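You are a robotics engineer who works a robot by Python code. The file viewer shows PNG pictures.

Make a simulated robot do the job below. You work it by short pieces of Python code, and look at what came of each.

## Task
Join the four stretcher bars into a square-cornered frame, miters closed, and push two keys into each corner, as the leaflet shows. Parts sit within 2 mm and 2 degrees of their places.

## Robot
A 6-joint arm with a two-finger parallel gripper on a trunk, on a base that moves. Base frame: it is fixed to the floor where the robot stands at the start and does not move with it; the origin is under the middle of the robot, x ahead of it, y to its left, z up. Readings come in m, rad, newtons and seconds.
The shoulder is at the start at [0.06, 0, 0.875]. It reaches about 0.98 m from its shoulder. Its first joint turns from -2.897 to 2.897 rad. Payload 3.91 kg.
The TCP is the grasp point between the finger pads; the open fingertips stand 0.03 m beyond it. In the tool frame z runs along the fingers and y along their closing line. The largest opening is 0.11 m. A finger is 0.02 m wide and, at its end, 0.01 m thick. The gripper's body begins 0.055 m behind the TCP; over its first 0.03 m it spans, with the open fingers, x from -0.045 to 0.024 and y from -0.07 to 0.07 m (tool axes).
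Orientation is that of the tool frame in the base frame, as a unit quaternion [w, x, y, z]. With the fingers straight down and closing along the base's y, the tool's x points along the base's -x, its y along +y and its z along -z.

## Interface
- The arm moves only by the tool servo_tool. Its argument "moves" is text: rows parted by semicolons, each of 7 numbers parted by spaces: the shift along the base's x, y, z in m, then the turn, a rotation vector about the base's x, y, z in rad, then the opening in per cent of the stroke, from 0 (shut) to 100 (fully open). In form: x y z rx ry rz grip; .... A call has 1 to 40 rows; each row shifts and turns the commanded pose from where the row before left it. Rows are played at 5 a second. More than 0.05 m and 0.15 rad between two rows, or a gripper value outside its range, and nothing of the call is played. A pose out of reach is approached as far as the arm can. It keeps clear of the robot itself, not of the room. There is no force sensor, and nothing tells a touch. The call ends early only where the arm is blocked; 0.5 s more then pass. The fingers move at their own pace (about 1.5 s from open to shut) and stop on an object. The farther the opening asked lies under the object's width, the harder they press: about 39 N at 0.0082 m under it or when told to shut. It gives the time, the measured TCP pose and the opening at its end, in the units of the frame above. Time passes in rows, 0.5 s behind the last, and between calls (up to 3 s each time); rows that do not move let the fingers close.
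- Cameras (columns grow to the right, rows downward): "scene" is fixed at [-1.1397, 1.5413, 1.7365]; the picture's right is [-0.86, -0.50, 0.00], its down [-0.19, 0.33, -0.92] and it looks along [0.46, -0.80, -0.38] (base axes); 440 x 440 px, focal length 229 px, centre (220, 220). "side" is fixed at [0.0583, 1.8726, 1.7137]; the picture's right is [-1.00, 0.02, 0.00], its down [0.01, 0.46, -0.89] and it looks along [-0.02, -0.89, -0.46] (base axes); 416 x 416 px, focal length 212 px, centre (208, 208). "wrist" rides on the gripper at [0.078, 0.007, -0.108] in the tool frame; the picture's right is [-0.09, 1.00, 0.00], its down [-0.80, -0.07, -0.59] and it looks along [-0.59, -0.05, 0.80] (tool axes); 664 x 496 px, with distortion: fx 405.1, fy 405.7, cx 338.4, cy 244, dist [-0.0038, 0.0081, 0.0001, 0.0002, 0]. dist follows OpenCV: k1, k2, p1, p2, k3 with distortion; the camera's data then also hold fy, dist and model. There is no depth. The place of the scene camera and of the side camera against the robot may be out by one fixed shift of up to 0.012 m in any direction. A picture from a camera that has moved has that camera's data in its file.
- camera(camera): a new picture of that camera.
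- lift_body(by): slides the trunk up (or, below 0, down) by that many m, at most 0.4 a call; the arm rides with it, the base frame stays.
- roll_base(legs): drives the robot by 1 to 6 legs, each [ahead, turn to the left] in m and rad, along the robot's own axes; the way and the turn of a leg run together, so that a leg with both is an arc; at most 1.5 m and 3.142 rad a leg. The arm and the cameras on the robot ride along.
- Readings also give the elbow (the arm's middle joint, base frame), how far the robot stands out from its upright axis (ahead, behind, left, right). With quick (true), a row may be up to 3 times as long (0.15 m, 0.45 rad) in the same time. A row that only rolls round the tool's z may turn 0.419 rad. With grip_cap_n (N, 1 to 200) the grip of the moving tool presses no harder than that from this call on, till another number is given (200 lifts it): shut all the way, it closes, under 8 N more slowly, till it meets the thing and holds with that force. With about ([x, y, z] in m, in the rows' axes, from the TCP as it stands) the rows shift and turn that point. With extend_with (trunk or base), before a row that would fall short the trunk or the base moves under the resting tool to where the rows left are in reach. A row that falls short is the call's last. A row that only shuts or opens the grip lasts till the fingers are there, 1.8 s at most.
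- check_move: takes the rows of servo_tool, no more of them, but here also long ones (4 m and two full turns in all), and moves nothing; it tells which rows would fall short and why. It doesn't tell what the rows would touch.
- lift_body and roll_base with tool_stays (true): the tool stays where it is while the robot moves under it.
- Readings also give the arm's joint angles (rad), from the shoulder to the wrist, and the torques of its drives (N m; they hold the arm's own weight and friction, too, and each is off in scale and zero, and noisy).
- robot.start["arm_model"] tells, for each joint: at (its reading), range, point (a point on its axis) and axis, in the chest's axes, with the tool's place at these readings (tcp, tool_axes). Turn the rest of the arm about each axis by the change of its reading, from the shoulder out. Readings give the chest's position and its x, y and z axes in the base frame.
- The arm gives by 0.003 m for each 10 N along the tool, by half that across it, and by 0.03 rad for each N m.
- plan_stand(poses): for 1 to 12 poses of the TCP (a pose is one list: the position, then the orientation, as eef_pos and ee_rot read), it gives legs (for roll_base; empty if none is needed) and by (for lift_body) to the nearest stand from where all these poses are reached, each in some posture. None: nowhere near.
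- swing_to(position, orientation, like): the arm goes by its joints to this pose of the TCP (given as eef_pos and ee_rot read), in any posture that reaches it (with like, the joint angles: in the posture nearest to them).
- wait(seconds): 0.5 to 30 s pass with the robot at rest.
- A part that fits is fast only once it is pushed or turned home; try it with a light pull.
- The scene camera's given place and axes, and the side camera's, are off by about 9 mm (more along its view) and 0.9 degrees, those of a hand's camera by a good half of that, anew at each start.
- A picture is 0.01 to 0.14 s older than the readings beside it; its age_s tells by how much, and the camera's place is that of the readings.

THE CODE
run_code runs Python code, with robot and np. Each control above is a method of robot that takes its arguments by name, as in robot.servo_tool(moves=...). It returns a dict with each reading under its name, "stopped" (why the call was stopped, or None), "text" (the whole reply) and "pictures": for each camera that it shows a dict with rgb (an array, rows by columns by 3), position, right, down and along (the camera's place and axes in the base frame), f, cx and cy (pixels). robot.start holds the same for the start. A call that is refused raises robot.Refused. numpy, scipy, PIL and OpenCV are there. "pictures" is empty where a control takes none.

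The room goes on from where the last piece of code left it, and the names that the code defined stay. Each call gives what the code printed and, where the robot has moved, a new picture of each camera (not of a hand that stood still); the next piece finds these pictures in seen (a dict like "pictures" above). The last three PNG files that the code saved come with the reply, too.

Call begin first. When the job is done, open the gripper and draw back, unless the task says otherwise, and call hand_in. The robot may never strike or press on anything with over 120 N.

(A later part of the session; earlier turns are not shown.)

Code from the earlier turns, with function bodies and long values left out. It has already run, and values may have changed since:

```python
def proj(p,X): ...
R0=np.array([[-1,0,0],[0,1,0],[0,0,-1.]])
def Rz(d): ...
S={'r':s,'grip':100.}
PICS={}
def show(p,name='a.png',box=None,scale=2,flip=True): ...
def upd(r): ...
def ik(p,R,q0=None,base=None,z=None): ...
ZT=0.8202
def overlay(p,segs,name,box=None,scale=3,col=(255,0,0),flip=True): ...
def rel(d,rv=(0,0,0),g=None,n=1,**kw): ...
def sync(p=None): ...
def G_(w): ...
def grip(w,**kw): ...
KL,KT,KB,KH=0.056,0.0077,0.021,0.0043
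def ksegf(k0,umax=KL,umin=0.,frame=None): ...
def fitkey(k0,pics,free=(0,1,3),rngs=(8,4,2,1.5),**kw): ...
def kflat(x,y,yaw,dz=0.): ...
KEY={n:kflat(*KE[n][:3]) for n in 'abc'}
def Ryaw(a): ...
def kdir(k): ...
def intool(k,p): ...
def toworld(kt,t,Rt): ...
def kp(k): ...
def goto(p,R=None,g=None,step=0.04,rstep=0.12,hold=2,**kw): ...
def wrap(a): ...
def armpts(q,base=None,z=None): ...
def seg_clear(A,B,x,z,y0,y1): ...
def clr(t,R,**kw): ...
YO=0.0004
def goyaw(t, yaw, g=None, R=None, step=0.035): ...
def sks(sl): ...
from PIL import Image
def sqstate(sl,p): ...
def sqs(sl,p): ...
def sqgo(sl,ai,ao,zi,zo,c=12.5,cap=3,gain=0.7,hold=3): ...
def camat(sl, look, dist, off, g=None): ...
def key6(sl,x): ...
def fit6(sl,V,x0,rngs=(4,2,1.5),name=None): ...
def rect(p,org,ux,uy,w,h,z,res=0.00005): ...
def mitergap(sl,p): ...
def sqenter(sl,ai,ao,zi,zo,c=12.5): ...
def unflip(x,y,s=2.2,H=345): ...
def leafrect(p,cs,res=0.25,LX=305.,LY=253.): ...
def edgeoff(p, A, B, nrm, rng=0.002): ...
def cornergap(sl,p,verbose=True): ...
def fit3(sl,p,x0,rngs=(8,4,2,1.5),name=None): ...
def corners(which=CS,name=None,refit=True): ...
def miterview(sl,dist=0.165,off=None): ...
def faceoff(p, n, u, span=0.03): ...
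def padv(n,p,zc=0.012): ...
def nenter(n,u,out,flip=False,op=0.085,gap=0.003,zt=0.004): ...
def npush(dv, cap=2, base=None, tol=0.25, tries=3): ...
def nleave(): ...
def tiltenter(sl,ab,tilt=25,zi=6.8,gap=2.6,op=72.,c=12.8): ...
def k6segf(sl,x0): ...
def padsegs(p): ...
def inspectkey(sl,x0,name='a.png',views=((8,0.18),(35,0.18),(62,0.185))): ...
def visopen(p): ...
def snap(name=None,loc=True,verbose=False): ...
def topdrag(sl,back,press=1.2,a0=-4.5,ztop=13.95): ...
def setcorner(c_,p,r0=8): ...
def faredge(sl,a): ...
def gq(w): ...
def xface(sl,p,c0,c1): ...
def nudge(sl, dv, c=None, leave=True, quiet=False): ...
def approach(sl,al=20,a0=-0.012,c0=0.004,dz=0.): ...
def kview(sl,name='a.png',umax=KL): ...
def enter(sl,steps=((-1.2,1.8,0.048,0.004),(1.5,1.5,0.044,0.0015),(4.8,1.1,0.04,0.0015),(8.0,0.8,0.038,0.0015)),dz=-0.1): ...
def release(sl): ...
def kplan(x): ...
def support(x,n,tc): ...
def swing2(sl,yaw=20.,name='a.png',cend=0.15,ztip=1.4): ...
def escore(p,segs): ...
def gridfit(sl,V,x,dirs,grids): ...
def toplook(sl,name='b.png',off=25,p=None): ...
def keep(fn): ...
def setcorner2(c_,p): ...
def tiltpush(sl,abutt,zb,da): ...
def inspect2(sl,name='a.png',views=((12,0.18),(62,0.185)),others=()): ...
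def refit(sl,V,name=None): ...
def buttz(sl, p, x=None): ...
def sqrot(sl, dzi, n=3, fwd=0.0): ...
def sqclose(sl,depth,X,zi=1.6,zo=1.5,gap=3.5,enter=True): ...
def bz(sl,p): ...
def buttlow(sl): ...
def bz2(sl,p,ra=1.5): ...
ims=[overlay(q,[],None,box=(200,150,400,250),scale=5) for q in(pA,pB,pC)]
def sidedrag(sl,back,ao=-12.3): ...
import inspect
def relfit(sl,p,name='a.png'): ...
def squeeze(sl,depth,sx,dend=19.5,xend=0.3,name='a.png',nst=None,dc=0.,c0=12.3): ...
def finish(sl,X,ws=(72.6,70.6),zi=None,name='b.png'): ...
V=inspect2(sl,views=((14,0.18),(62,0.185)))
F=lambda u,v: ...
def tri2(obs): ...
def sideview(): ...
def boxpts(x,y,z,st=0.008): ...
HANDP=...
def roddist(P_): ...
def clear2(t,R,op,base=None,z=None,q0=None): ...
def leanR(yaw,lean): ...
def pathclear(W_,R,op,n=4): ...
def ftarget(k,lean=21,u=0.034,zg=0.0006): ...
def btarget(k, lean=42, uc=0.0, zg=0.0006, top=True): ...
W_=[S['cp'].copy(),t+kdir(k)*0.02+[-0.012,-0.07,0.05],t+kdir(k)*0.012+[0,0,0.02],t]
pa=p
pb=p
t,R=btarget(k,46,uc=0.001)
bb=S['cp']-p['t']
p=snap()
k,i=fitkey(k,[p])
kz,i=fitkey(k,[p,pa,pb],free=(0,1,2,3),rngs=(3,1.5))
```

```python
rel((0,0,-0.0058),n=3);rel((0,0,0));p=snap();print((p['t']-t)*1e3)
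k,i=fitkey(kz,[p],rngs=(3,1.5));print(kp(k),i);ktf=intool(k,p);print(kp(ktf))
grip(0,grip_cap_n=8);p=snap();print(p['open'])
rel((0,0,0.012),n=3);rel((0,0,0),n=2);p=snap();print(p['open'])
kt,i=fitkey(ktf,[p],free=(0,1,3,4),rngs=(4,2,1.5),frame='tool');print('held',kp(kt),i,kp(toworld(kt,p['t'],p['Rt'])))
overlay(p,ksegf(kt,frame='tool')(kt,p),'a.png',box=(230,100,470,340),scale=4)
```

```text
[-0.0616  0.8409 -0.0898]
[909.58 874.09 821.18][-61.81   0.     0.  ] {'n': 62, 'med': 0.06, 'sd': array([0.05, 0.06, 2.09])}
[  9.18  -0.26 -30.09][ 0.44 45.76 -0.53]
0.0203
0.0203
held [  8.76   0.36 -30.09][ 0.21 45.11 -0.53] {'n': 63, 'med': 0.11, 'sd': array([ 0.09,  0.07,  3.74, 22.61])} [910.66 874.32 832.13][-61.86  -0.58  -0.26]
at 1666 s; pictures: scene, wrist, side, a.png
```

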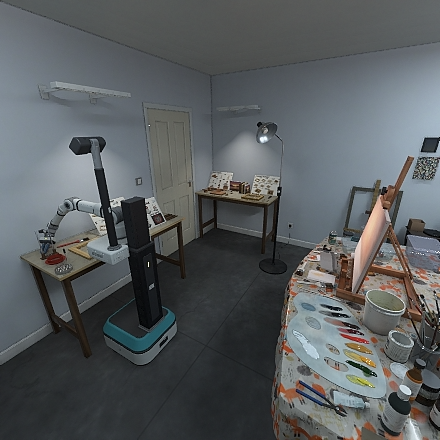

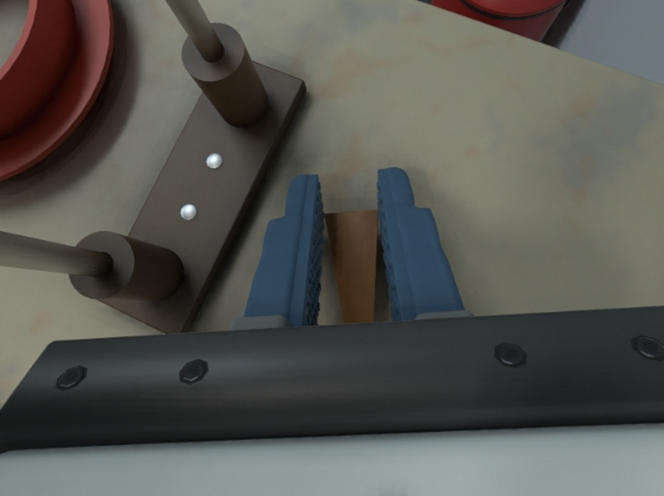

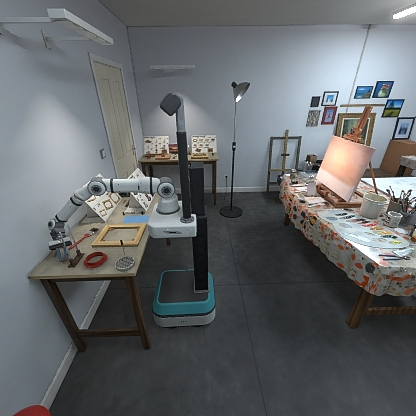

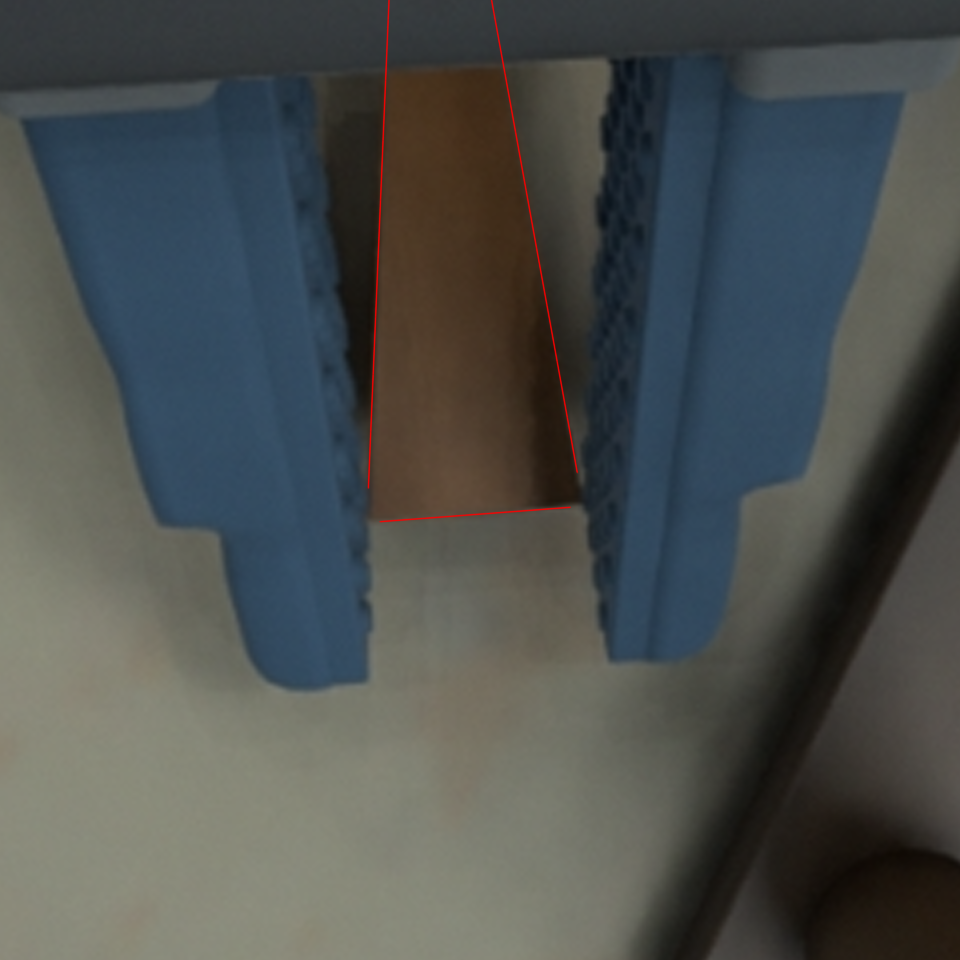

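```python
goto(S['cp']+[0,-0.008,0.012],step=0.01,hold=0);goto(W_[1],step=0.015,hold=0);goto([0.86,0.66,0.92],step=0.02,hold=0)
def laydown(nm,x,y,kt,rel_op=0.029,cl=0.0004):
    # set the held key down with the hand's present orientation
    p=sync();kw=toworld(kt,p['t'],p['Rt']);d=np.array([x-kw[0],y-kw[1],0])
    goto(S['cp']+d,step=0.025);goto([S['cp'][0],S['cp'][1],S['cp'][2]-(kw[2]-ZT-0.0023)+0.008],step=0.012);p=snap()
    for it in range(4):
        kw=toworld(kt,p['t'],p['Rt']);mid=kw[:3]+kdir(kw)*0.028;e=ZT+0.0003+KH/2+cl-kw[2];print('  key',kp(kw),p['nm'],p['open'])
        if abs(e)<0.0005 or (it and e>0): break
        rel((0,0,e*0.85),n=2);rel((0,0,0));p=snap()
    grip(rel_op,grip_cap_n=200);rel((0,0,0.02),n=3);p=snap();k,i=fitkey(kflat(kw[0],kw[1],kw[3]),[p]);KEY[nm]=k;print('placed',nm,kp(k),i['n'],i['med'])
    goto([S['cp'][0],S['cp'][1],0.93],step=0.015,hold=0)
laydown('f',0.625,0.662,kt)
```

```text
key [625.87 661.85 830.62][-61.94  -0.65  -0.2 ] 0 0.0203
  key [625.64 661.29 824.86][-61.96  -0.6   -0.2 ] 0 0.0203
  key [625.95 661.36 823.39][-61.99  -0.62  -0.16] 0 0.0203
placed f [626.1  660.92 822.65][-61.46   0.     0.  ] 58 0.29
at 1680 s; pictures: scene, wrist, side
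```

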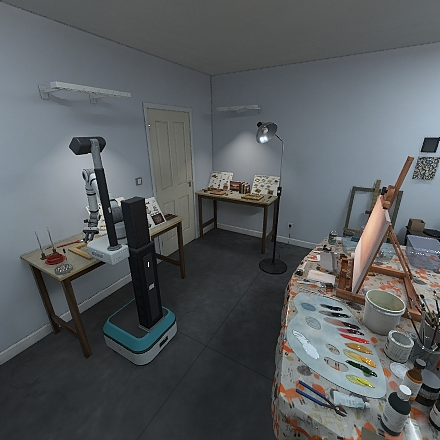

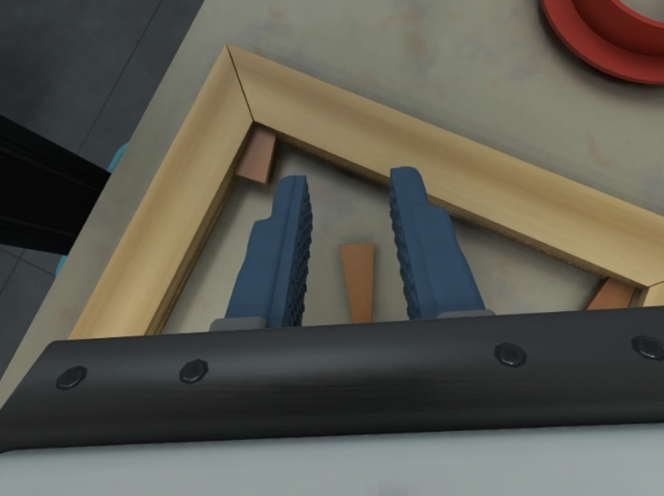

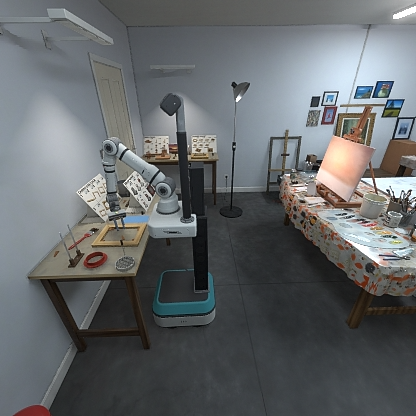

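```python
def gtarget(k,lean=16,d=0.005,zg=0.0006):
    yaw=np.degrees(k[3])-90;R=leanR(yaw,lean);l=np.radians(lean);fw=np.array([np.cos(np.radians(yaw)),np.sin(np.radians(yaw)),0])
    c_=np.r_[k[:2],k[2]-0.00245+0.010*np.sin(l)+zg]+kdir(k)*0.028+fw*(0.010*np.cos(l)-d)
    return c_-R[:,2]*0.03-R[:,1]*YO,R
k=KEY['g'];t,R=gtarget(k)
goto([0.72,0.62,1.0],R,g=G_(0.068),step=0.02);sync()
W_=[S['cp'].copy(),[0.96,0.66,0.93],t+[0,-0.02,0.035],t]
pathclear(W_,R,0.068,3)
```

```text
[0.801 0.631 0.976] e 0.0000 q [-0.06  0.57  0.    2.13  0.21  0.17 -0.33] rods body 125 | wall body 233 | table body 202
   [0.881 0.646 0.953] e 0.0000 q [-0.08  0.73  0.    1.86  0.12  0.27 -0.22] rods body 103 | wall body 154 | table body 179
   [0.96 0.66 0.93] e 0.0000 q [-0.09  0.91  0.    1.56  0.07  0.4  -0.17] rods body 108 | wall body 74 | table body 156
   [0.976 0.698 0.916] e 0.0000 q [-0.14  0.97  0.    1.46  0.03  0.43 -0.07] rods body 84 | wall body 58 | table body 141
   [0.992 0.736 0.902] e 0.0000 q [-0.2   1.04  0.    1.35 -0.01  0.47  0.01] rods w6 73 | wall body 42 | table body 127
   [1.008 0.774 0.887] e 0.0000 q [-0.25  1.12  0.    1.22 -0.03  0.52  0.09] rods cam 40 | wall body 27 | table body 113
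   [1.008 0.781 0.876] e 0.0000 q [-0.26  1.15  0.    1.2  -0.04  0.52  0.1 ] rods cam 33 | wall body 27 | table body 101
   [1.008 0.788 0.864] e 0.0000 q [-0.27  1.17  0.    1.18 -0.04  0.51  0.11] rods cam 27 | wall body 27 | table body 90
   [1.008 0.794 0.852] e 0.0000 q [-0.28  1.2   0.    1.16 -0.05  0.51  0.13] rods cam 21 | wall body 27 | table body 78
at 1683 s; pictures: scene, wrist, side
```

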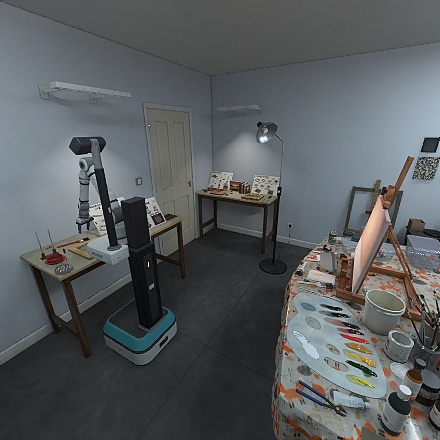

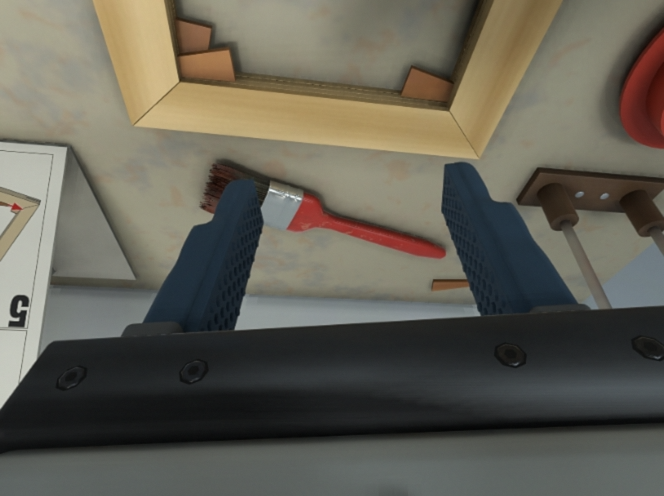

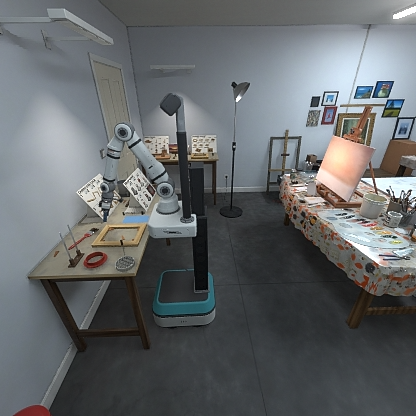

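```python
goto(W_[1],step=0.02);pa=sync();print(pa['nm'])
goto(W_[2],step=0.012);p=snap();print(p['nm'],S['cp']-p['t'])
k,i=fitkey(KEY['g'],[p]);print(kp(k),i)
kz,i=fitkey(k,[p,pa],free=(0,1,2,3),rngs=(3,1.5));print(kp(kz),i);pb=p
overlay(p,ksegf(kz)(kz,p),'a.png',box=(230,60,520,300),scale=4)
```

```text
153
22 [0.0008 0.0001 0.0014]
[1017.47  768.3   822.65][102.71   0.     0.  ] {'n': 99, 'med': 0.18, 'sd': array([0.08, 0.08, 2.56])}
[1017.91  768.4   822.12][102.67   0.     0.  ] {'n': 173, 'med': 0.22, 'sd': array([0.14, 0.07, 0.14, 2.68])}
at 1689 s; pictures: scene, wrist, side, a.png
```

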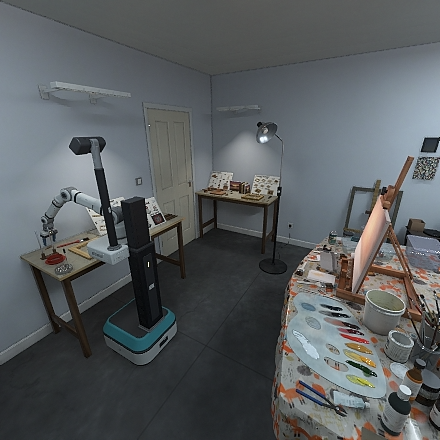

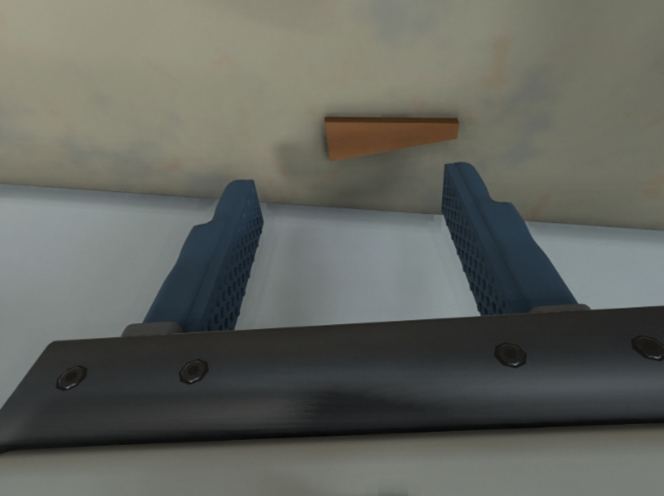

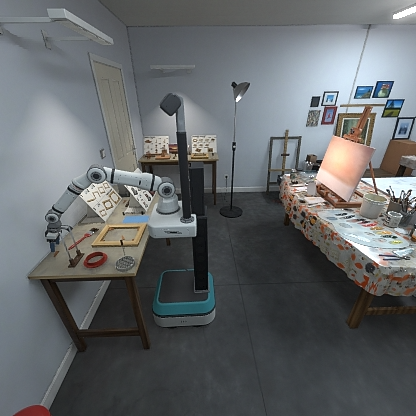

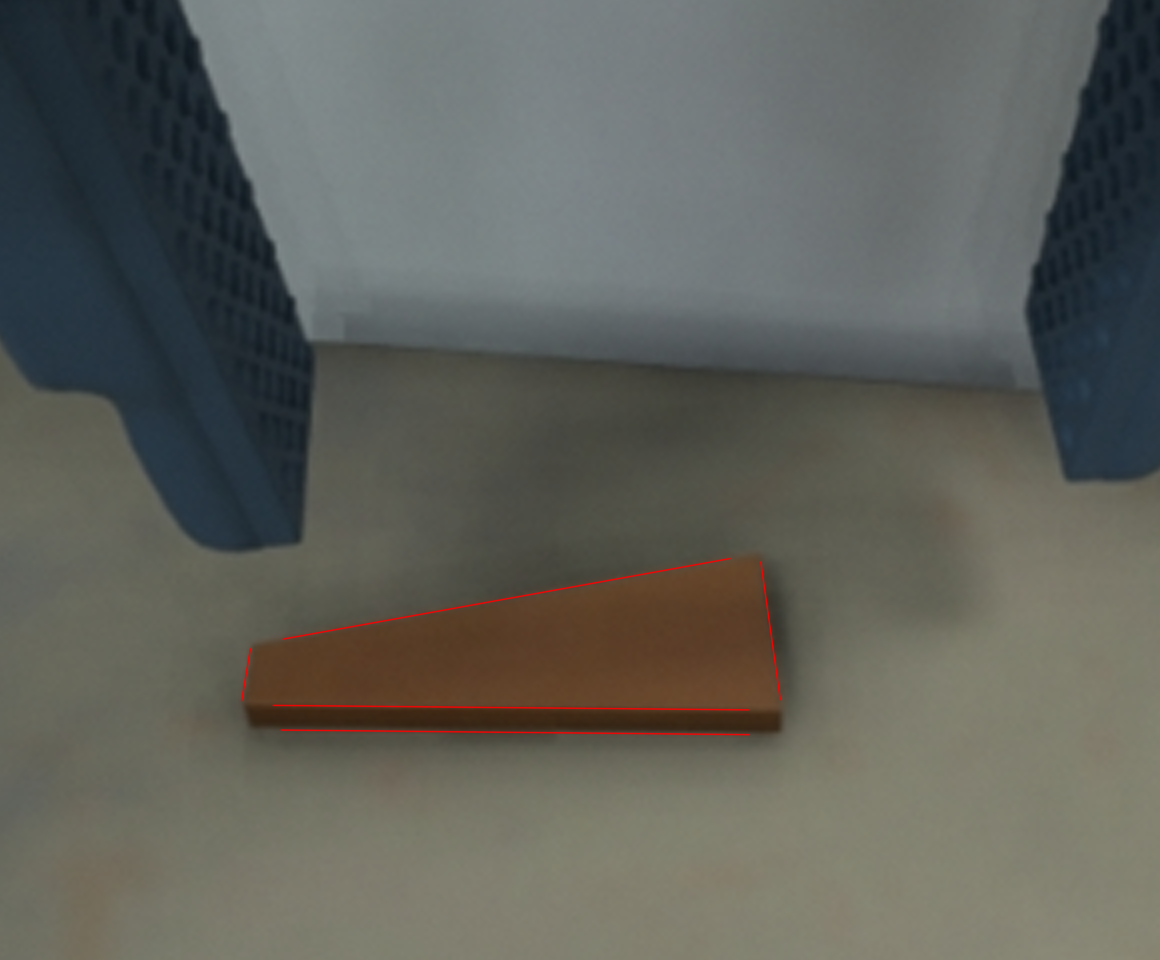

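```python
t,R=gtarget(kz);bb=S['cp']-p['t']
goto(t+bb+[0,0,0.012],step=0.008,hold=0);goto(t+bb+[0,0,0.005],step=0.004);p=snap();print(p['nm'],(p['t']-t)*1e3)
k,i=fitkey(kz,[p],free=(0,1,2,3),rngs=(3,1.5));print(kp(k),i);t,R=gtarget(k);print((p['t']-t)*1e3)
assert np.abs(p['t']-t)[:2].max()<0.003
rel((t-p['t'])*[0.7,0.7,0.95],n=3);rel((0,0,0));p=snap()
k,i=fitkey(k,[p],free=(0,1,2,3),rngs=(3,1.5));t,R=gtarget(k);print((p['t']-t)*1e3);ktg=intool(k,p);print(kp(ktg))
grip(0,grip_cap_n=6);p=snap();print(p['open'])
rel((0,0,0.012),n=3);rel((0,0,0),n=2);p=snap();print(p['open'])
kt,i=fitkey(ktg,[p],free=(0,1,2,3),rngs=(4,2,1.5),frame='tool');print('held',kp(kt),i,kp(toworld(kt,p['t'],p['Rt'])))
overlay(p,ksegf(kt,frame='tool')(kt,p),'a.png',box=(230,100,470,340),scale=4)
```

```text
8 [ 0.9747 -0.327   4.6419]
[1018.25  768.44  821.77][102.84   0.     0.  ] {'n': 112, 'med': 0.21, 'sd': array([0.16, 0.05, 0.16, 1.98])}
[ 0.7083 -0.3404  4.9901]
[-0.4387  0.0773  1.1152]
[ -4.21 -27.76 -30.85][90.31  0.06 15.55]
0.05536272950224326
0.05533877406700089
held [ -4.4  -27.69 -30.82][90.02  0.06 15.55] {'n': 108, 'med': 0.21, 'sd': array([0.17, 0.08, 0.31, 1.81])} [1018.16  769.32  833.35][102.45   0.13   0.05]
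at 1696 s; pictures: scene, wrist, side, a.png
```

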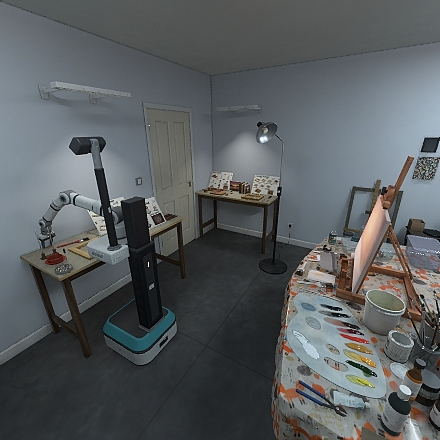

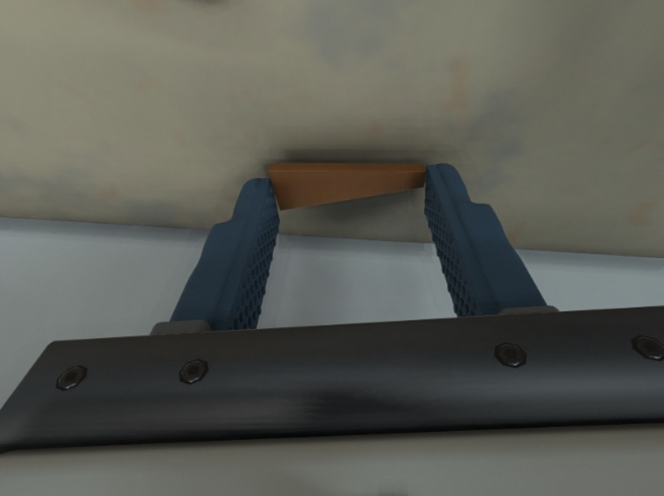

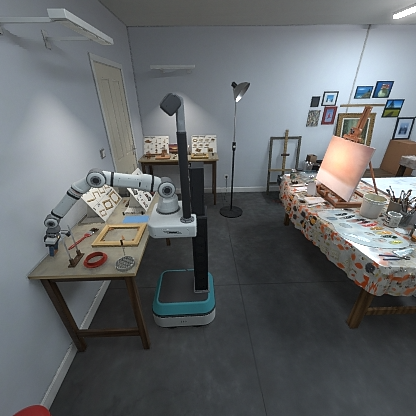

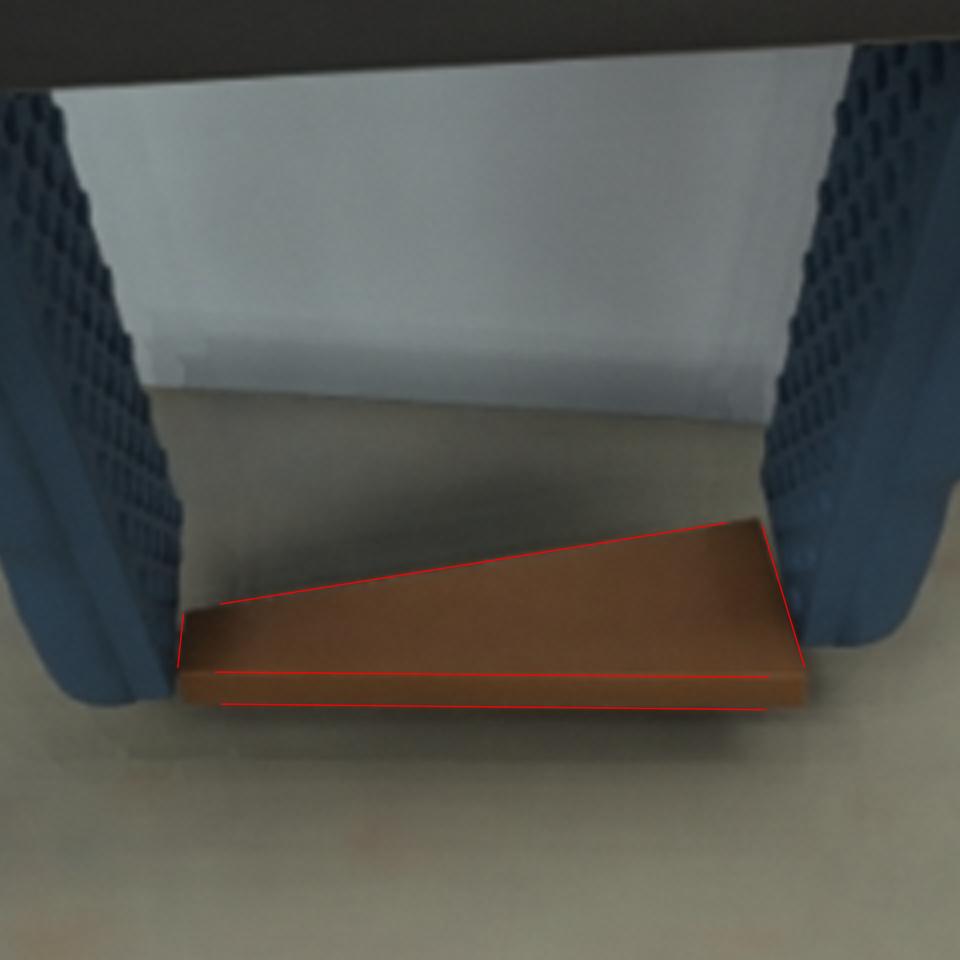

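```python
goto([0.995,0.74,0.885],step=0.012,hold=0);goto([0.90,0.63,0.895],step=0.02,hold=0)
goto([0.80,0.61,0.895],Rz(-78)@S['cR'],step=0.02,rstep=0.1);p=snap();print(p['open'],p['q'])
laydown('g',0.692,0.585,kt,rel_op=0.064)
```

```text
0.055564511588887776 [-0.145, 0.805, 0.0, 1.984, -0.773, 0.382, 2.04]
  key [691.09 584.16 830.48][24.53  0.09 -0.13] 32 0.05548098017945893
  key [691.47 583.96 824.92][24.54  0.11 -0.13] 33 0.0552435858969202
  key [691.74 583.98 823.01][24.56  0.09 -0.1 ] 35 0.05512574532445193
placed g [690.37 585.07 822.65][24.53  0.    0.  ] 106 0.15
at 1710 s; pictures: scene, wrist, side
```

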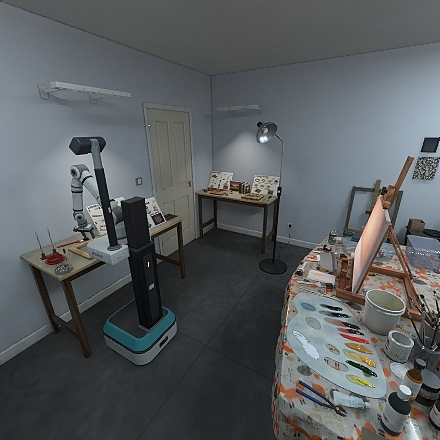

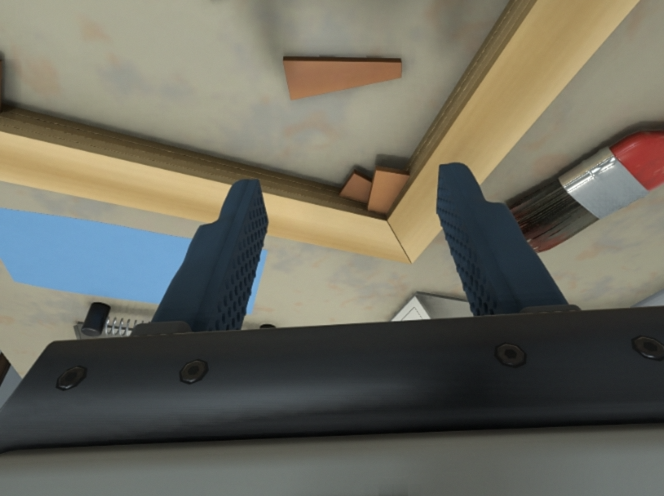

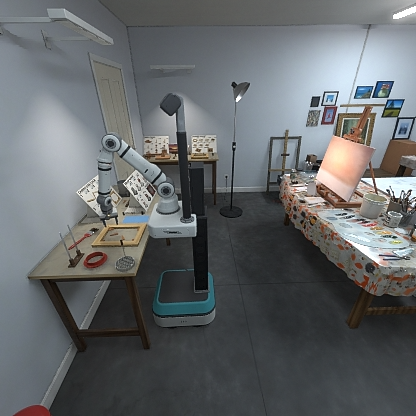

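```python
goto([0.70,0.58,1.0],Ryaw(np.radians(-60)),step=0.02)
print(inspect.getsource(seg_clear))
kh=KEY['h']
for B_ in((0.248,0.0,0.),(0.248,0.2,0.),(0.248,0.35,0.)):
  for lean in(0,10,18):
    R=leanR(0,-lean);t=np.r_[kh[:2]+[0,0.028],ZT+0.003]-R[:,2]*0.03
    print(B_,lean,clr(t,R,base=B_,z=1.175,q0=[0,0.8,0,1.6,0,0.8,0]))
ims=[]
for n in['k0','k1','k2','k3']:
    ims.append(PICS[n]['rgb'][::-1,::-1]);print(n,PICS[n]['t'])
Image.fromarray(np.vstack([np.hstack(ims[:2]),np.hstack(ims[2:])])).save('a.png')
```

```text
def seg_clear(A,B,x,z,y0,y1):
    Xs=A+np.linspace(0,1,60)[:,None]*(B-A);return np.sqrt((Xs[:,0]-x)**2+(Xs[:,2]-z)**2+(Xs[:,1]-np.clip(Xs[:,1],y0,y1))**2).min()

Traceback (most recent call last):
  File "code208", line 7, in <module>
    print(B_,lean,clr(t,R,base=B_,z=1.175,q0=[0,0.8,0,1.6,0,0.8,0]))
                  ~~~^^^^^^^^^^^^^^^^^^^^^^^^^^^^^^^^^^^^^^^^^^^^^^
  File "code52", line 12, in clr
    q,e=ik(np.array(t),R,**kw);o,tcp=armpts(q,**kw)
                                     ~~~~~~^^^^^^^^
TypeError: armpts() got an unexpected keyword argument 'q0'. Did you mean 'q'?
at 1711 s; pictures: scene, wrist, side
```

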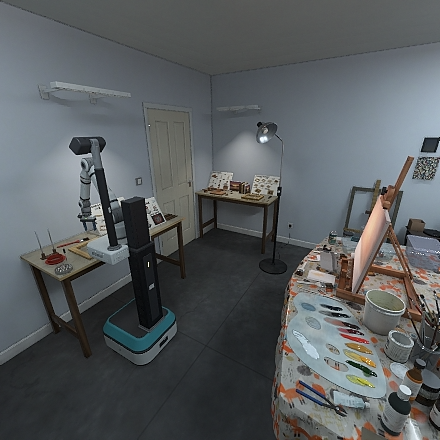

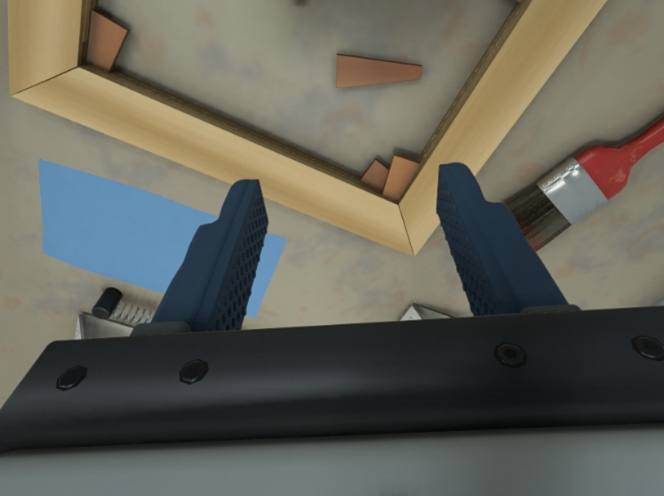

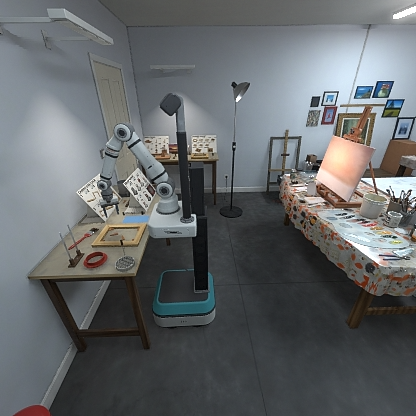

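```python
def clr(t,R,q0=None,base=None,z=None):
    q,e=ik(np.array(t),R,q0=q0,base=base,z=z);o,tcp=armpts(q,base,z);L=(.708,1.088,-.148,.273)
    return dict(q=q.round(2),e=round(e,4),upper=round(seg_clear(o[1],o[2],*L),3),fore=round(seg_clear(o[3],o[4],*L),3),hand=round(seg_clear(o[4],tcp,*L),3))
for B_ in((0.248,0.0,0.),(0.248,0.2,0.),(0.248,0.35,0.)):
  for lean in(0,10,18):
    R=leanR(0,-lean);t=np.r_[kh[:2]+[0,0.028],ZT+0.003]-R[:,2]*0.03
    print(B_,lean,clr(t,R,base=B_,z=1.175,q0=[0,0.8,0,1.6,0,0.8,0]))
ims=[]
for n in['k0','k1','k2','k3']:
    ims.append(PICS[n]['rgb'][::-1,::-1]);print(n,PICS[n]['t'])
Image.fromarray(np.vstack([np.hstack(ims[:2]),np.hstack(ims[2:])])).save('a.png')
```

```text
(0.248, 0.0, 0.0) 0 {'q': array([-0.12,  0.91,  0.  ,  1.87, -0.  ,  0.36,  0.12]), 'e': np.float64(0.0), 'upper': np.float64(0.289), 'fore': np.float64(0.085), 'hand': np.float64(0.107)}
(0.248, 0.0, 0.0) 10 {'q': array([-0.11,  0.97,  0.  ,  1.72,  0.03,  0.63,  0.08]), 'e': np.float64(0.0), 'upper': np.float64(0.272), 'fore': np.float64(0.114), 'hand': np.float64(0.147)}
(0.248, 0.0, 0.0) 18 {'q': array([-0.1 ,  1.03,  0.  ,  1.6 ,  0.04,  0.83,  0.07]), 'e': np.float64(0.0), 'upper': np.float64(0.253), 'fore': np.float64(0.132), 'hand': np.float64(0.179)}
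(0.248, 0.2, 0.0) 0 {'q': array([ 0.27,  0.93,  0.  ,  1.81, -0.  ,  0.4 , -0.27]), 'e': np.float64(0.0), 'upper': np.float64(0.288), 'fore': np.float64(0.084), 'hand': np.float64(0.107)}
(0.248, 0.2, 0.0) 10 {'q': array([ 0.25,  0.99,  0.  ,  1.67, -0.07,  0.66, -0.19]), 'e': np.float64(0.0), 'upper': np.float64(0.269), 'fore': np.float64(0.112), 'hand': np.float64(0.147)}
(0.248, 0.2, 0.0) 18 {'q': array([ 0.24,  1.05,  0.  ,  1.54, -0.1 ,  0.86, -0.16]), 'e': np.float64(0.0), 'upper': np.float64(0.249), 'fore': np.float64(0.129), 'hand': np.float64(0.179)}
(0.248, 0.35, 0.0) 0 {'q': array([ 0.52,  1.01,  0.  ,  1.6 , -0.  ,  0.54, -0.52]), 'e': np.float64(0.0), 'upper': np.float64(0.277), 'fore': np.float64(0.077), 'hand': np.float64(0.107)}
(0.248, 0.35, 0.0) 10 {'q': array([ 0.49,  1.07,  0.  ,  1.45, -0.12,  0.78, -0.4 ]), 'e': np.float64(0.0), 'upper': np.float64(0.253), 'fore': np.float64(0.103), 'hand': np.float64(0.147)}
(0.248, 0.35, 0.0) 18 {'q': array([ 0.47,  1.14,  0.  ,  1.31, -0.17,  0.98, -0.35]), 'e': np.float64(0.0), 'upper': np.float64(0.227), 'fore': np.float64(0.116), 'hand': np.float64(0.179)}
k0 [0.6598 0.4695 0.9307]
k1 [0.7578 0.5234 0.8863]
k2 [0.62   0.502  0.9186]
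k3 [0.602  0.4192 1.0002]
at 1711 s; pictures: a.png
```

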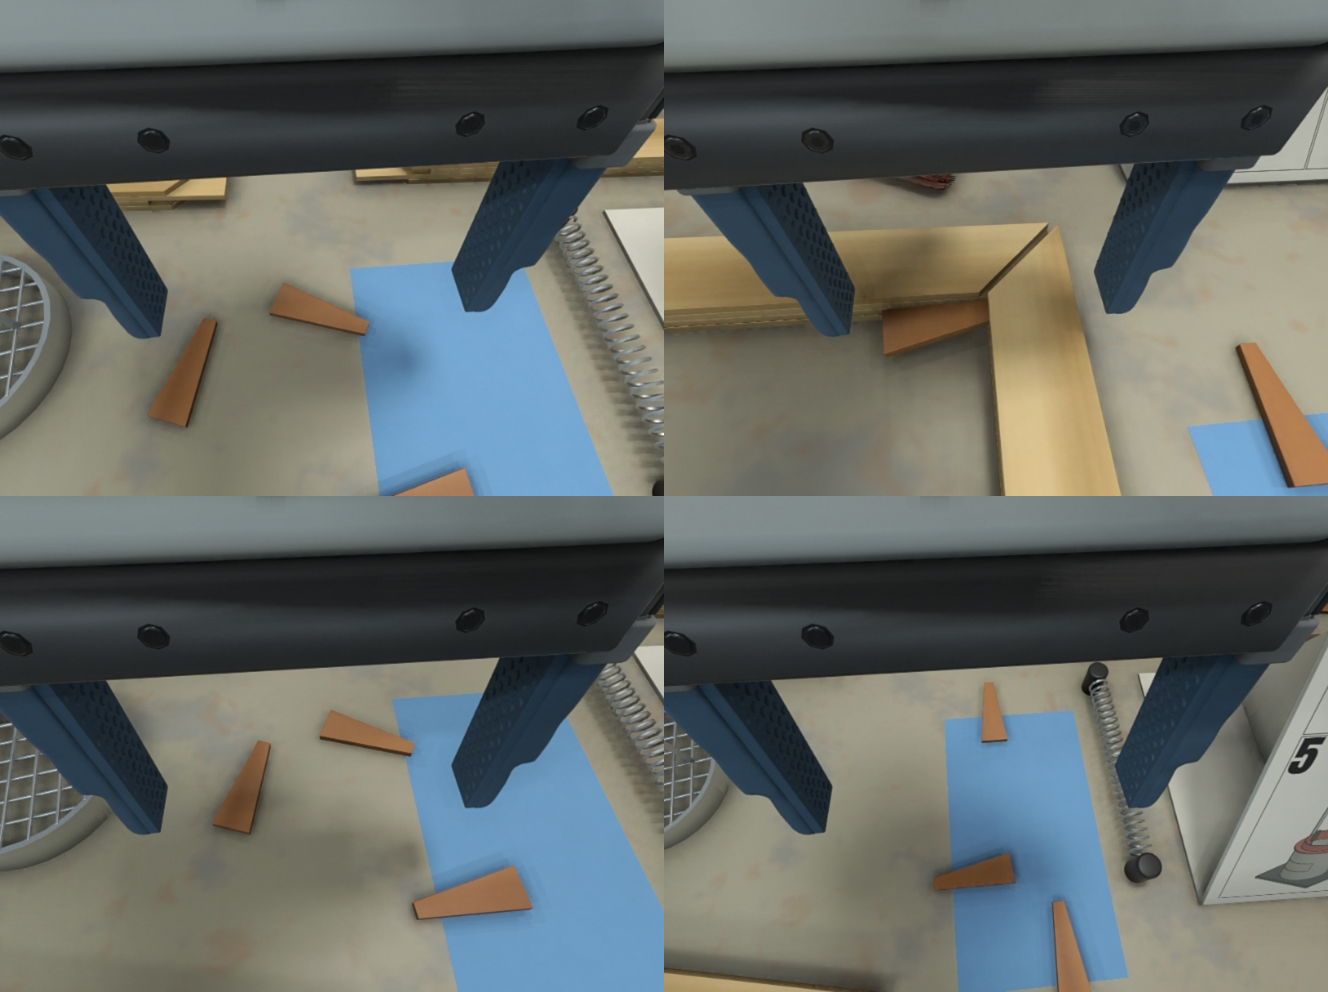

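```python
goto([0.70,0.58,1.30],R0,step=0.03)
def reposition(x,y,hd):
    b=S['r']['robot x, y, heading']
    if abs(b[2])<0.3: upd(robot.roll_base(legs=[[0.186-b[0],0.0]]));b=S['r']['robot x, y, heading']
    if abs(wrap(b[2]-np.pi/2))>0.03: upd(robot.roll_base(legs=[[0.0,float(wrap(np.pi/2-b[2]))]]));b=S['r']['robot x, y, heading']
    upd(robot.roll_base(legs=[[y-b[1],0.0]]));b=S['r']['robot x, y, heading'];print(b,S['r']['stopped'])
    if abs(wrap(hd-b[2]))>0.03:
        upd(robot.roll_base(legs=[[0.0,float(wrap(hd-b[2]))]]));b=S['r']['robot x, y, heading']
        if abs(hd)<0.3: upd(robot.roll_base(legs=[[x-b[0],0.0]]))
    p=sync();print(S['r']['robot x, y, heading'],S['r']['stopped'],p['t'],p['nm']);return p
p=reposition(0.246,0.31,0.0)
```

```text
[0.202, 0.3072, 1.573] None
[0.2447, 0.3286, 0.023] None [0.6978 0.326  1.3002] 217
at 1729 s; pictures: scene, wrist, side
```

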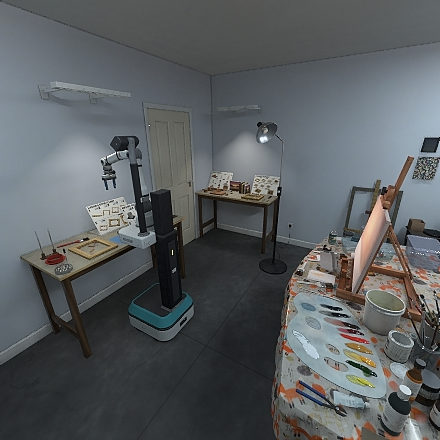

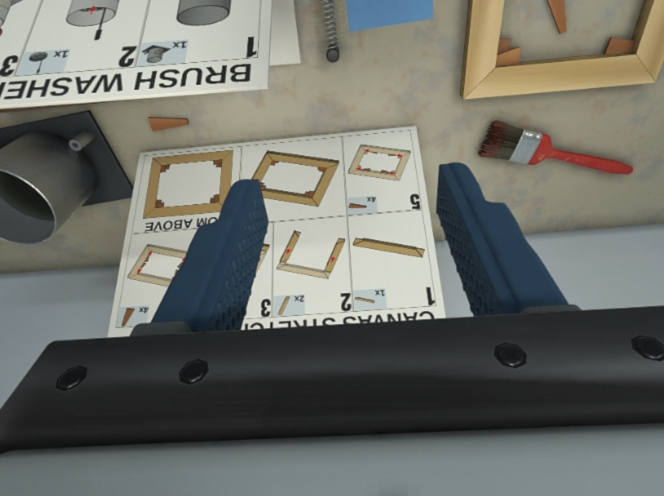

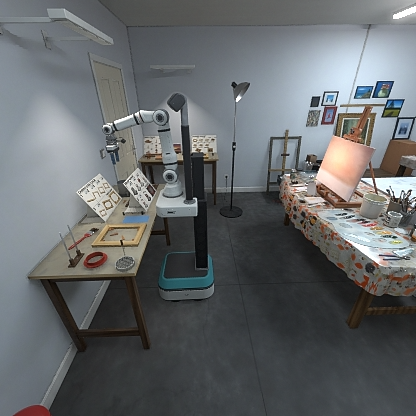

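```python
R=leanR(np.degrees(kh[3])-90,-9)
def clear3(t,R):
    P_=t+np.r_[HANDP['body'],HANDP['cam'],boxpts((-.012,.012),(-.075,.075),(-.055,.03))]@R.T
    # canvas leaflet face: from (0.85,ZT) to (1.003,1.088); washer leaflet top edge and its stand taken as the wall x=0.712
    n_=np.array([-(1.088-ZT),0,0.153]);n_/=np.linalg.norm(n_);dc=((P_-[0.848,0,ZT])@n_).min()
    dw=np.sqrt(np.maximum(0,P_[:,0]-0.712)**2+np.maximum(0,P_[:,2]-1.09)**2).min()
    c=clr(t,R);return 'canvas %.0f washer %.0f fore %.0f e %.4f q5 %.2f'%(dc*1e3,dw*1e3,(c['fore']-0.042)*1e3,c['e'],c['q'][5])
W_=[[0.84,0.075,1.17],[0.84,0.075,1.0],[0.83,0.075,0.93],[0.82,0.065,0.89],[0.812,0.06,0.852]]
for w in W_: print(w,clear3(np.array(w),R))
goto([0.84,0.10,1.25],R,g=100,step=0.03);goto(W_[0],step=0.02);p=sync();print(p['nm'])
goto(W_[1],step=0.015);p=snap('h0');print(p['nm'],S['cp']-p['t'])
```

```text
[0.84, 0.075, 1.17] canvas 157 washer 122 fore 285 e 0.0000 q5 1.33
[0.84, 0.075, 1.0] canvas 72 washer 38 fore 154 e 0.0000 q5 1.00
[0.83, 0.075, 0.93] canvas 46 washer 25 fore 106 e 0.0000 q5 0.86
[0.82, 0.065, 0.89] canvas 35 washer 15 fore 79 e 0.0000 q5 0.80
[0.812, 0.06, 0.852] canvas 23 washer 7 fore 57 e 0.0000 q5 0.74
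29
0 [0.0014 0.0009 0.001 ]
at 1736 s; pictures: scene, wrist, side
```

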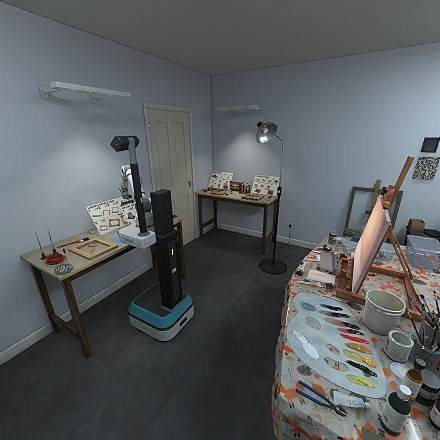

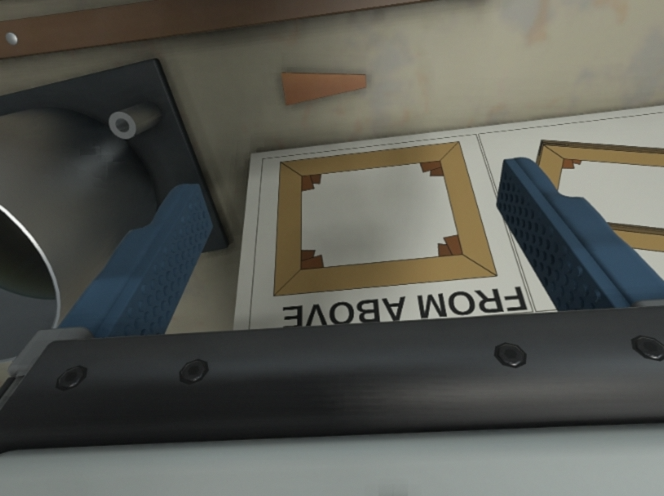

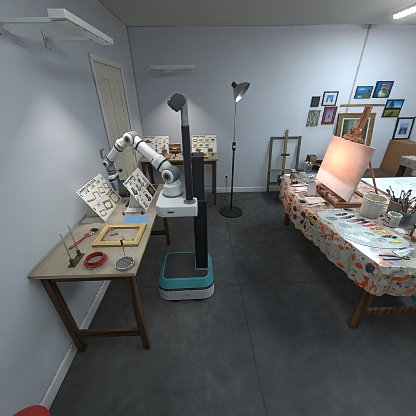

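```python
pv=V[1];sg=[]
for y in(0.273,0.06,-0.148):
    sg+=[(np.array([0.712,y,ZT]),np.array([0.712,y,1.088])),(np.array([0.555,y,ZT]),np.array([0.708,y,1.088]))]
overlay(pv,sg,'a.png',box=(150,200,480,335),scale=4)
print(list(PICS.keys()))
for n,p_ in PICS.items():
    u=proj(p_,np.array([0.68,0.06,0.93]))[0];d=(np.array([0.68,0.06,0.93])-p_['position'])
    if d@p_['along']>0 and 0<u[0]<664 and 0<u[1]<310: print(n,p_['position'].round(2),u.round())
```

```text
['l1', 'l2', 'l3', 'l4', 'l5', 'l6', 's0', 's1', 's2', 's3', 's4', 's5', 's6', 'c0', 'c1', 'c2', 'c3', 'c4', 'c5', 'c6', 'c7', 'c8', 'c9', 'c10', 'c11', 'c12', 'c13', 'c14', 'k0', 'k1', 'k2', 'k3', 'v0', 'v1', 'v2', 'sv0', 'sv1', 'sv2', 'v3', 'v4', 'v5', 'j0', 'j1', 'a0', 'a1', 'a2', 'hA0', 'u0', 'u1', 'u2', 'rods1', 'keys', 'r1', 'r2', 'fa', 'fb', 'fc', 'h0']
l1 [0.52 0.13 1.32] [272.  68.]
s1 [0.78 0.05 1.32] [361.  12.]
s2 [0.76 0.34 1.31] [37. 72.]
a2 [ 0.96 -0.21  1.23] [607. 295.]
at 1736 s; pictures: a.png
```

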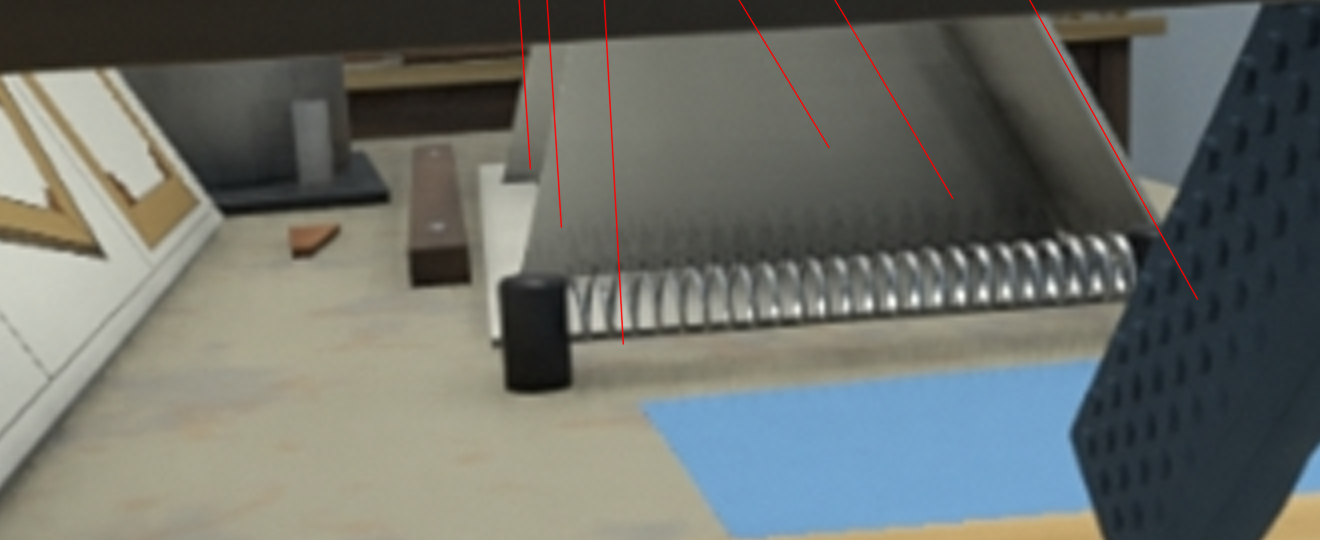

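```python
R=leanR(np.degrees(kh[3])-90,-7)
goto([0.828,0.075,0.945],R,step=0.012);h1=snap('h1');print(h1['nm'])
goto([0.812,0.062,0.895],R,g=G_(0.068),step=0.012);p=snap('h2');print(p['nm'])
k,i=fitkey(KEY['h'],[p]);print(kp(k),i);kz,i=fitkey(k,[p,h1,PICS['h0']],free=(0,1,2,3),rngs=(4,2,1.5));print(kp(kz),i)
show(h1,'b.png',box=(200,150,520,335),scale=4)
overlay(p,ksegf(k)(k,p),'a.png',box=(230,60,520,300),scale=3)
```

```text
0
0
[810.7   32.2  822.65][89.08  0.    0.  ] {'n': 91, 'med': 0.12, 'sd': array([0.06, 0.08, 1.79])}
[810.41  32.49 823.52][89.07  0.    0.  ] {'n': 193, 'med': 0.26, 'sd': array([0.09, 0.07, 0.28, 2.05])}
at 1739 s; pictures: scene, wrist, side, b.png, a.png
```

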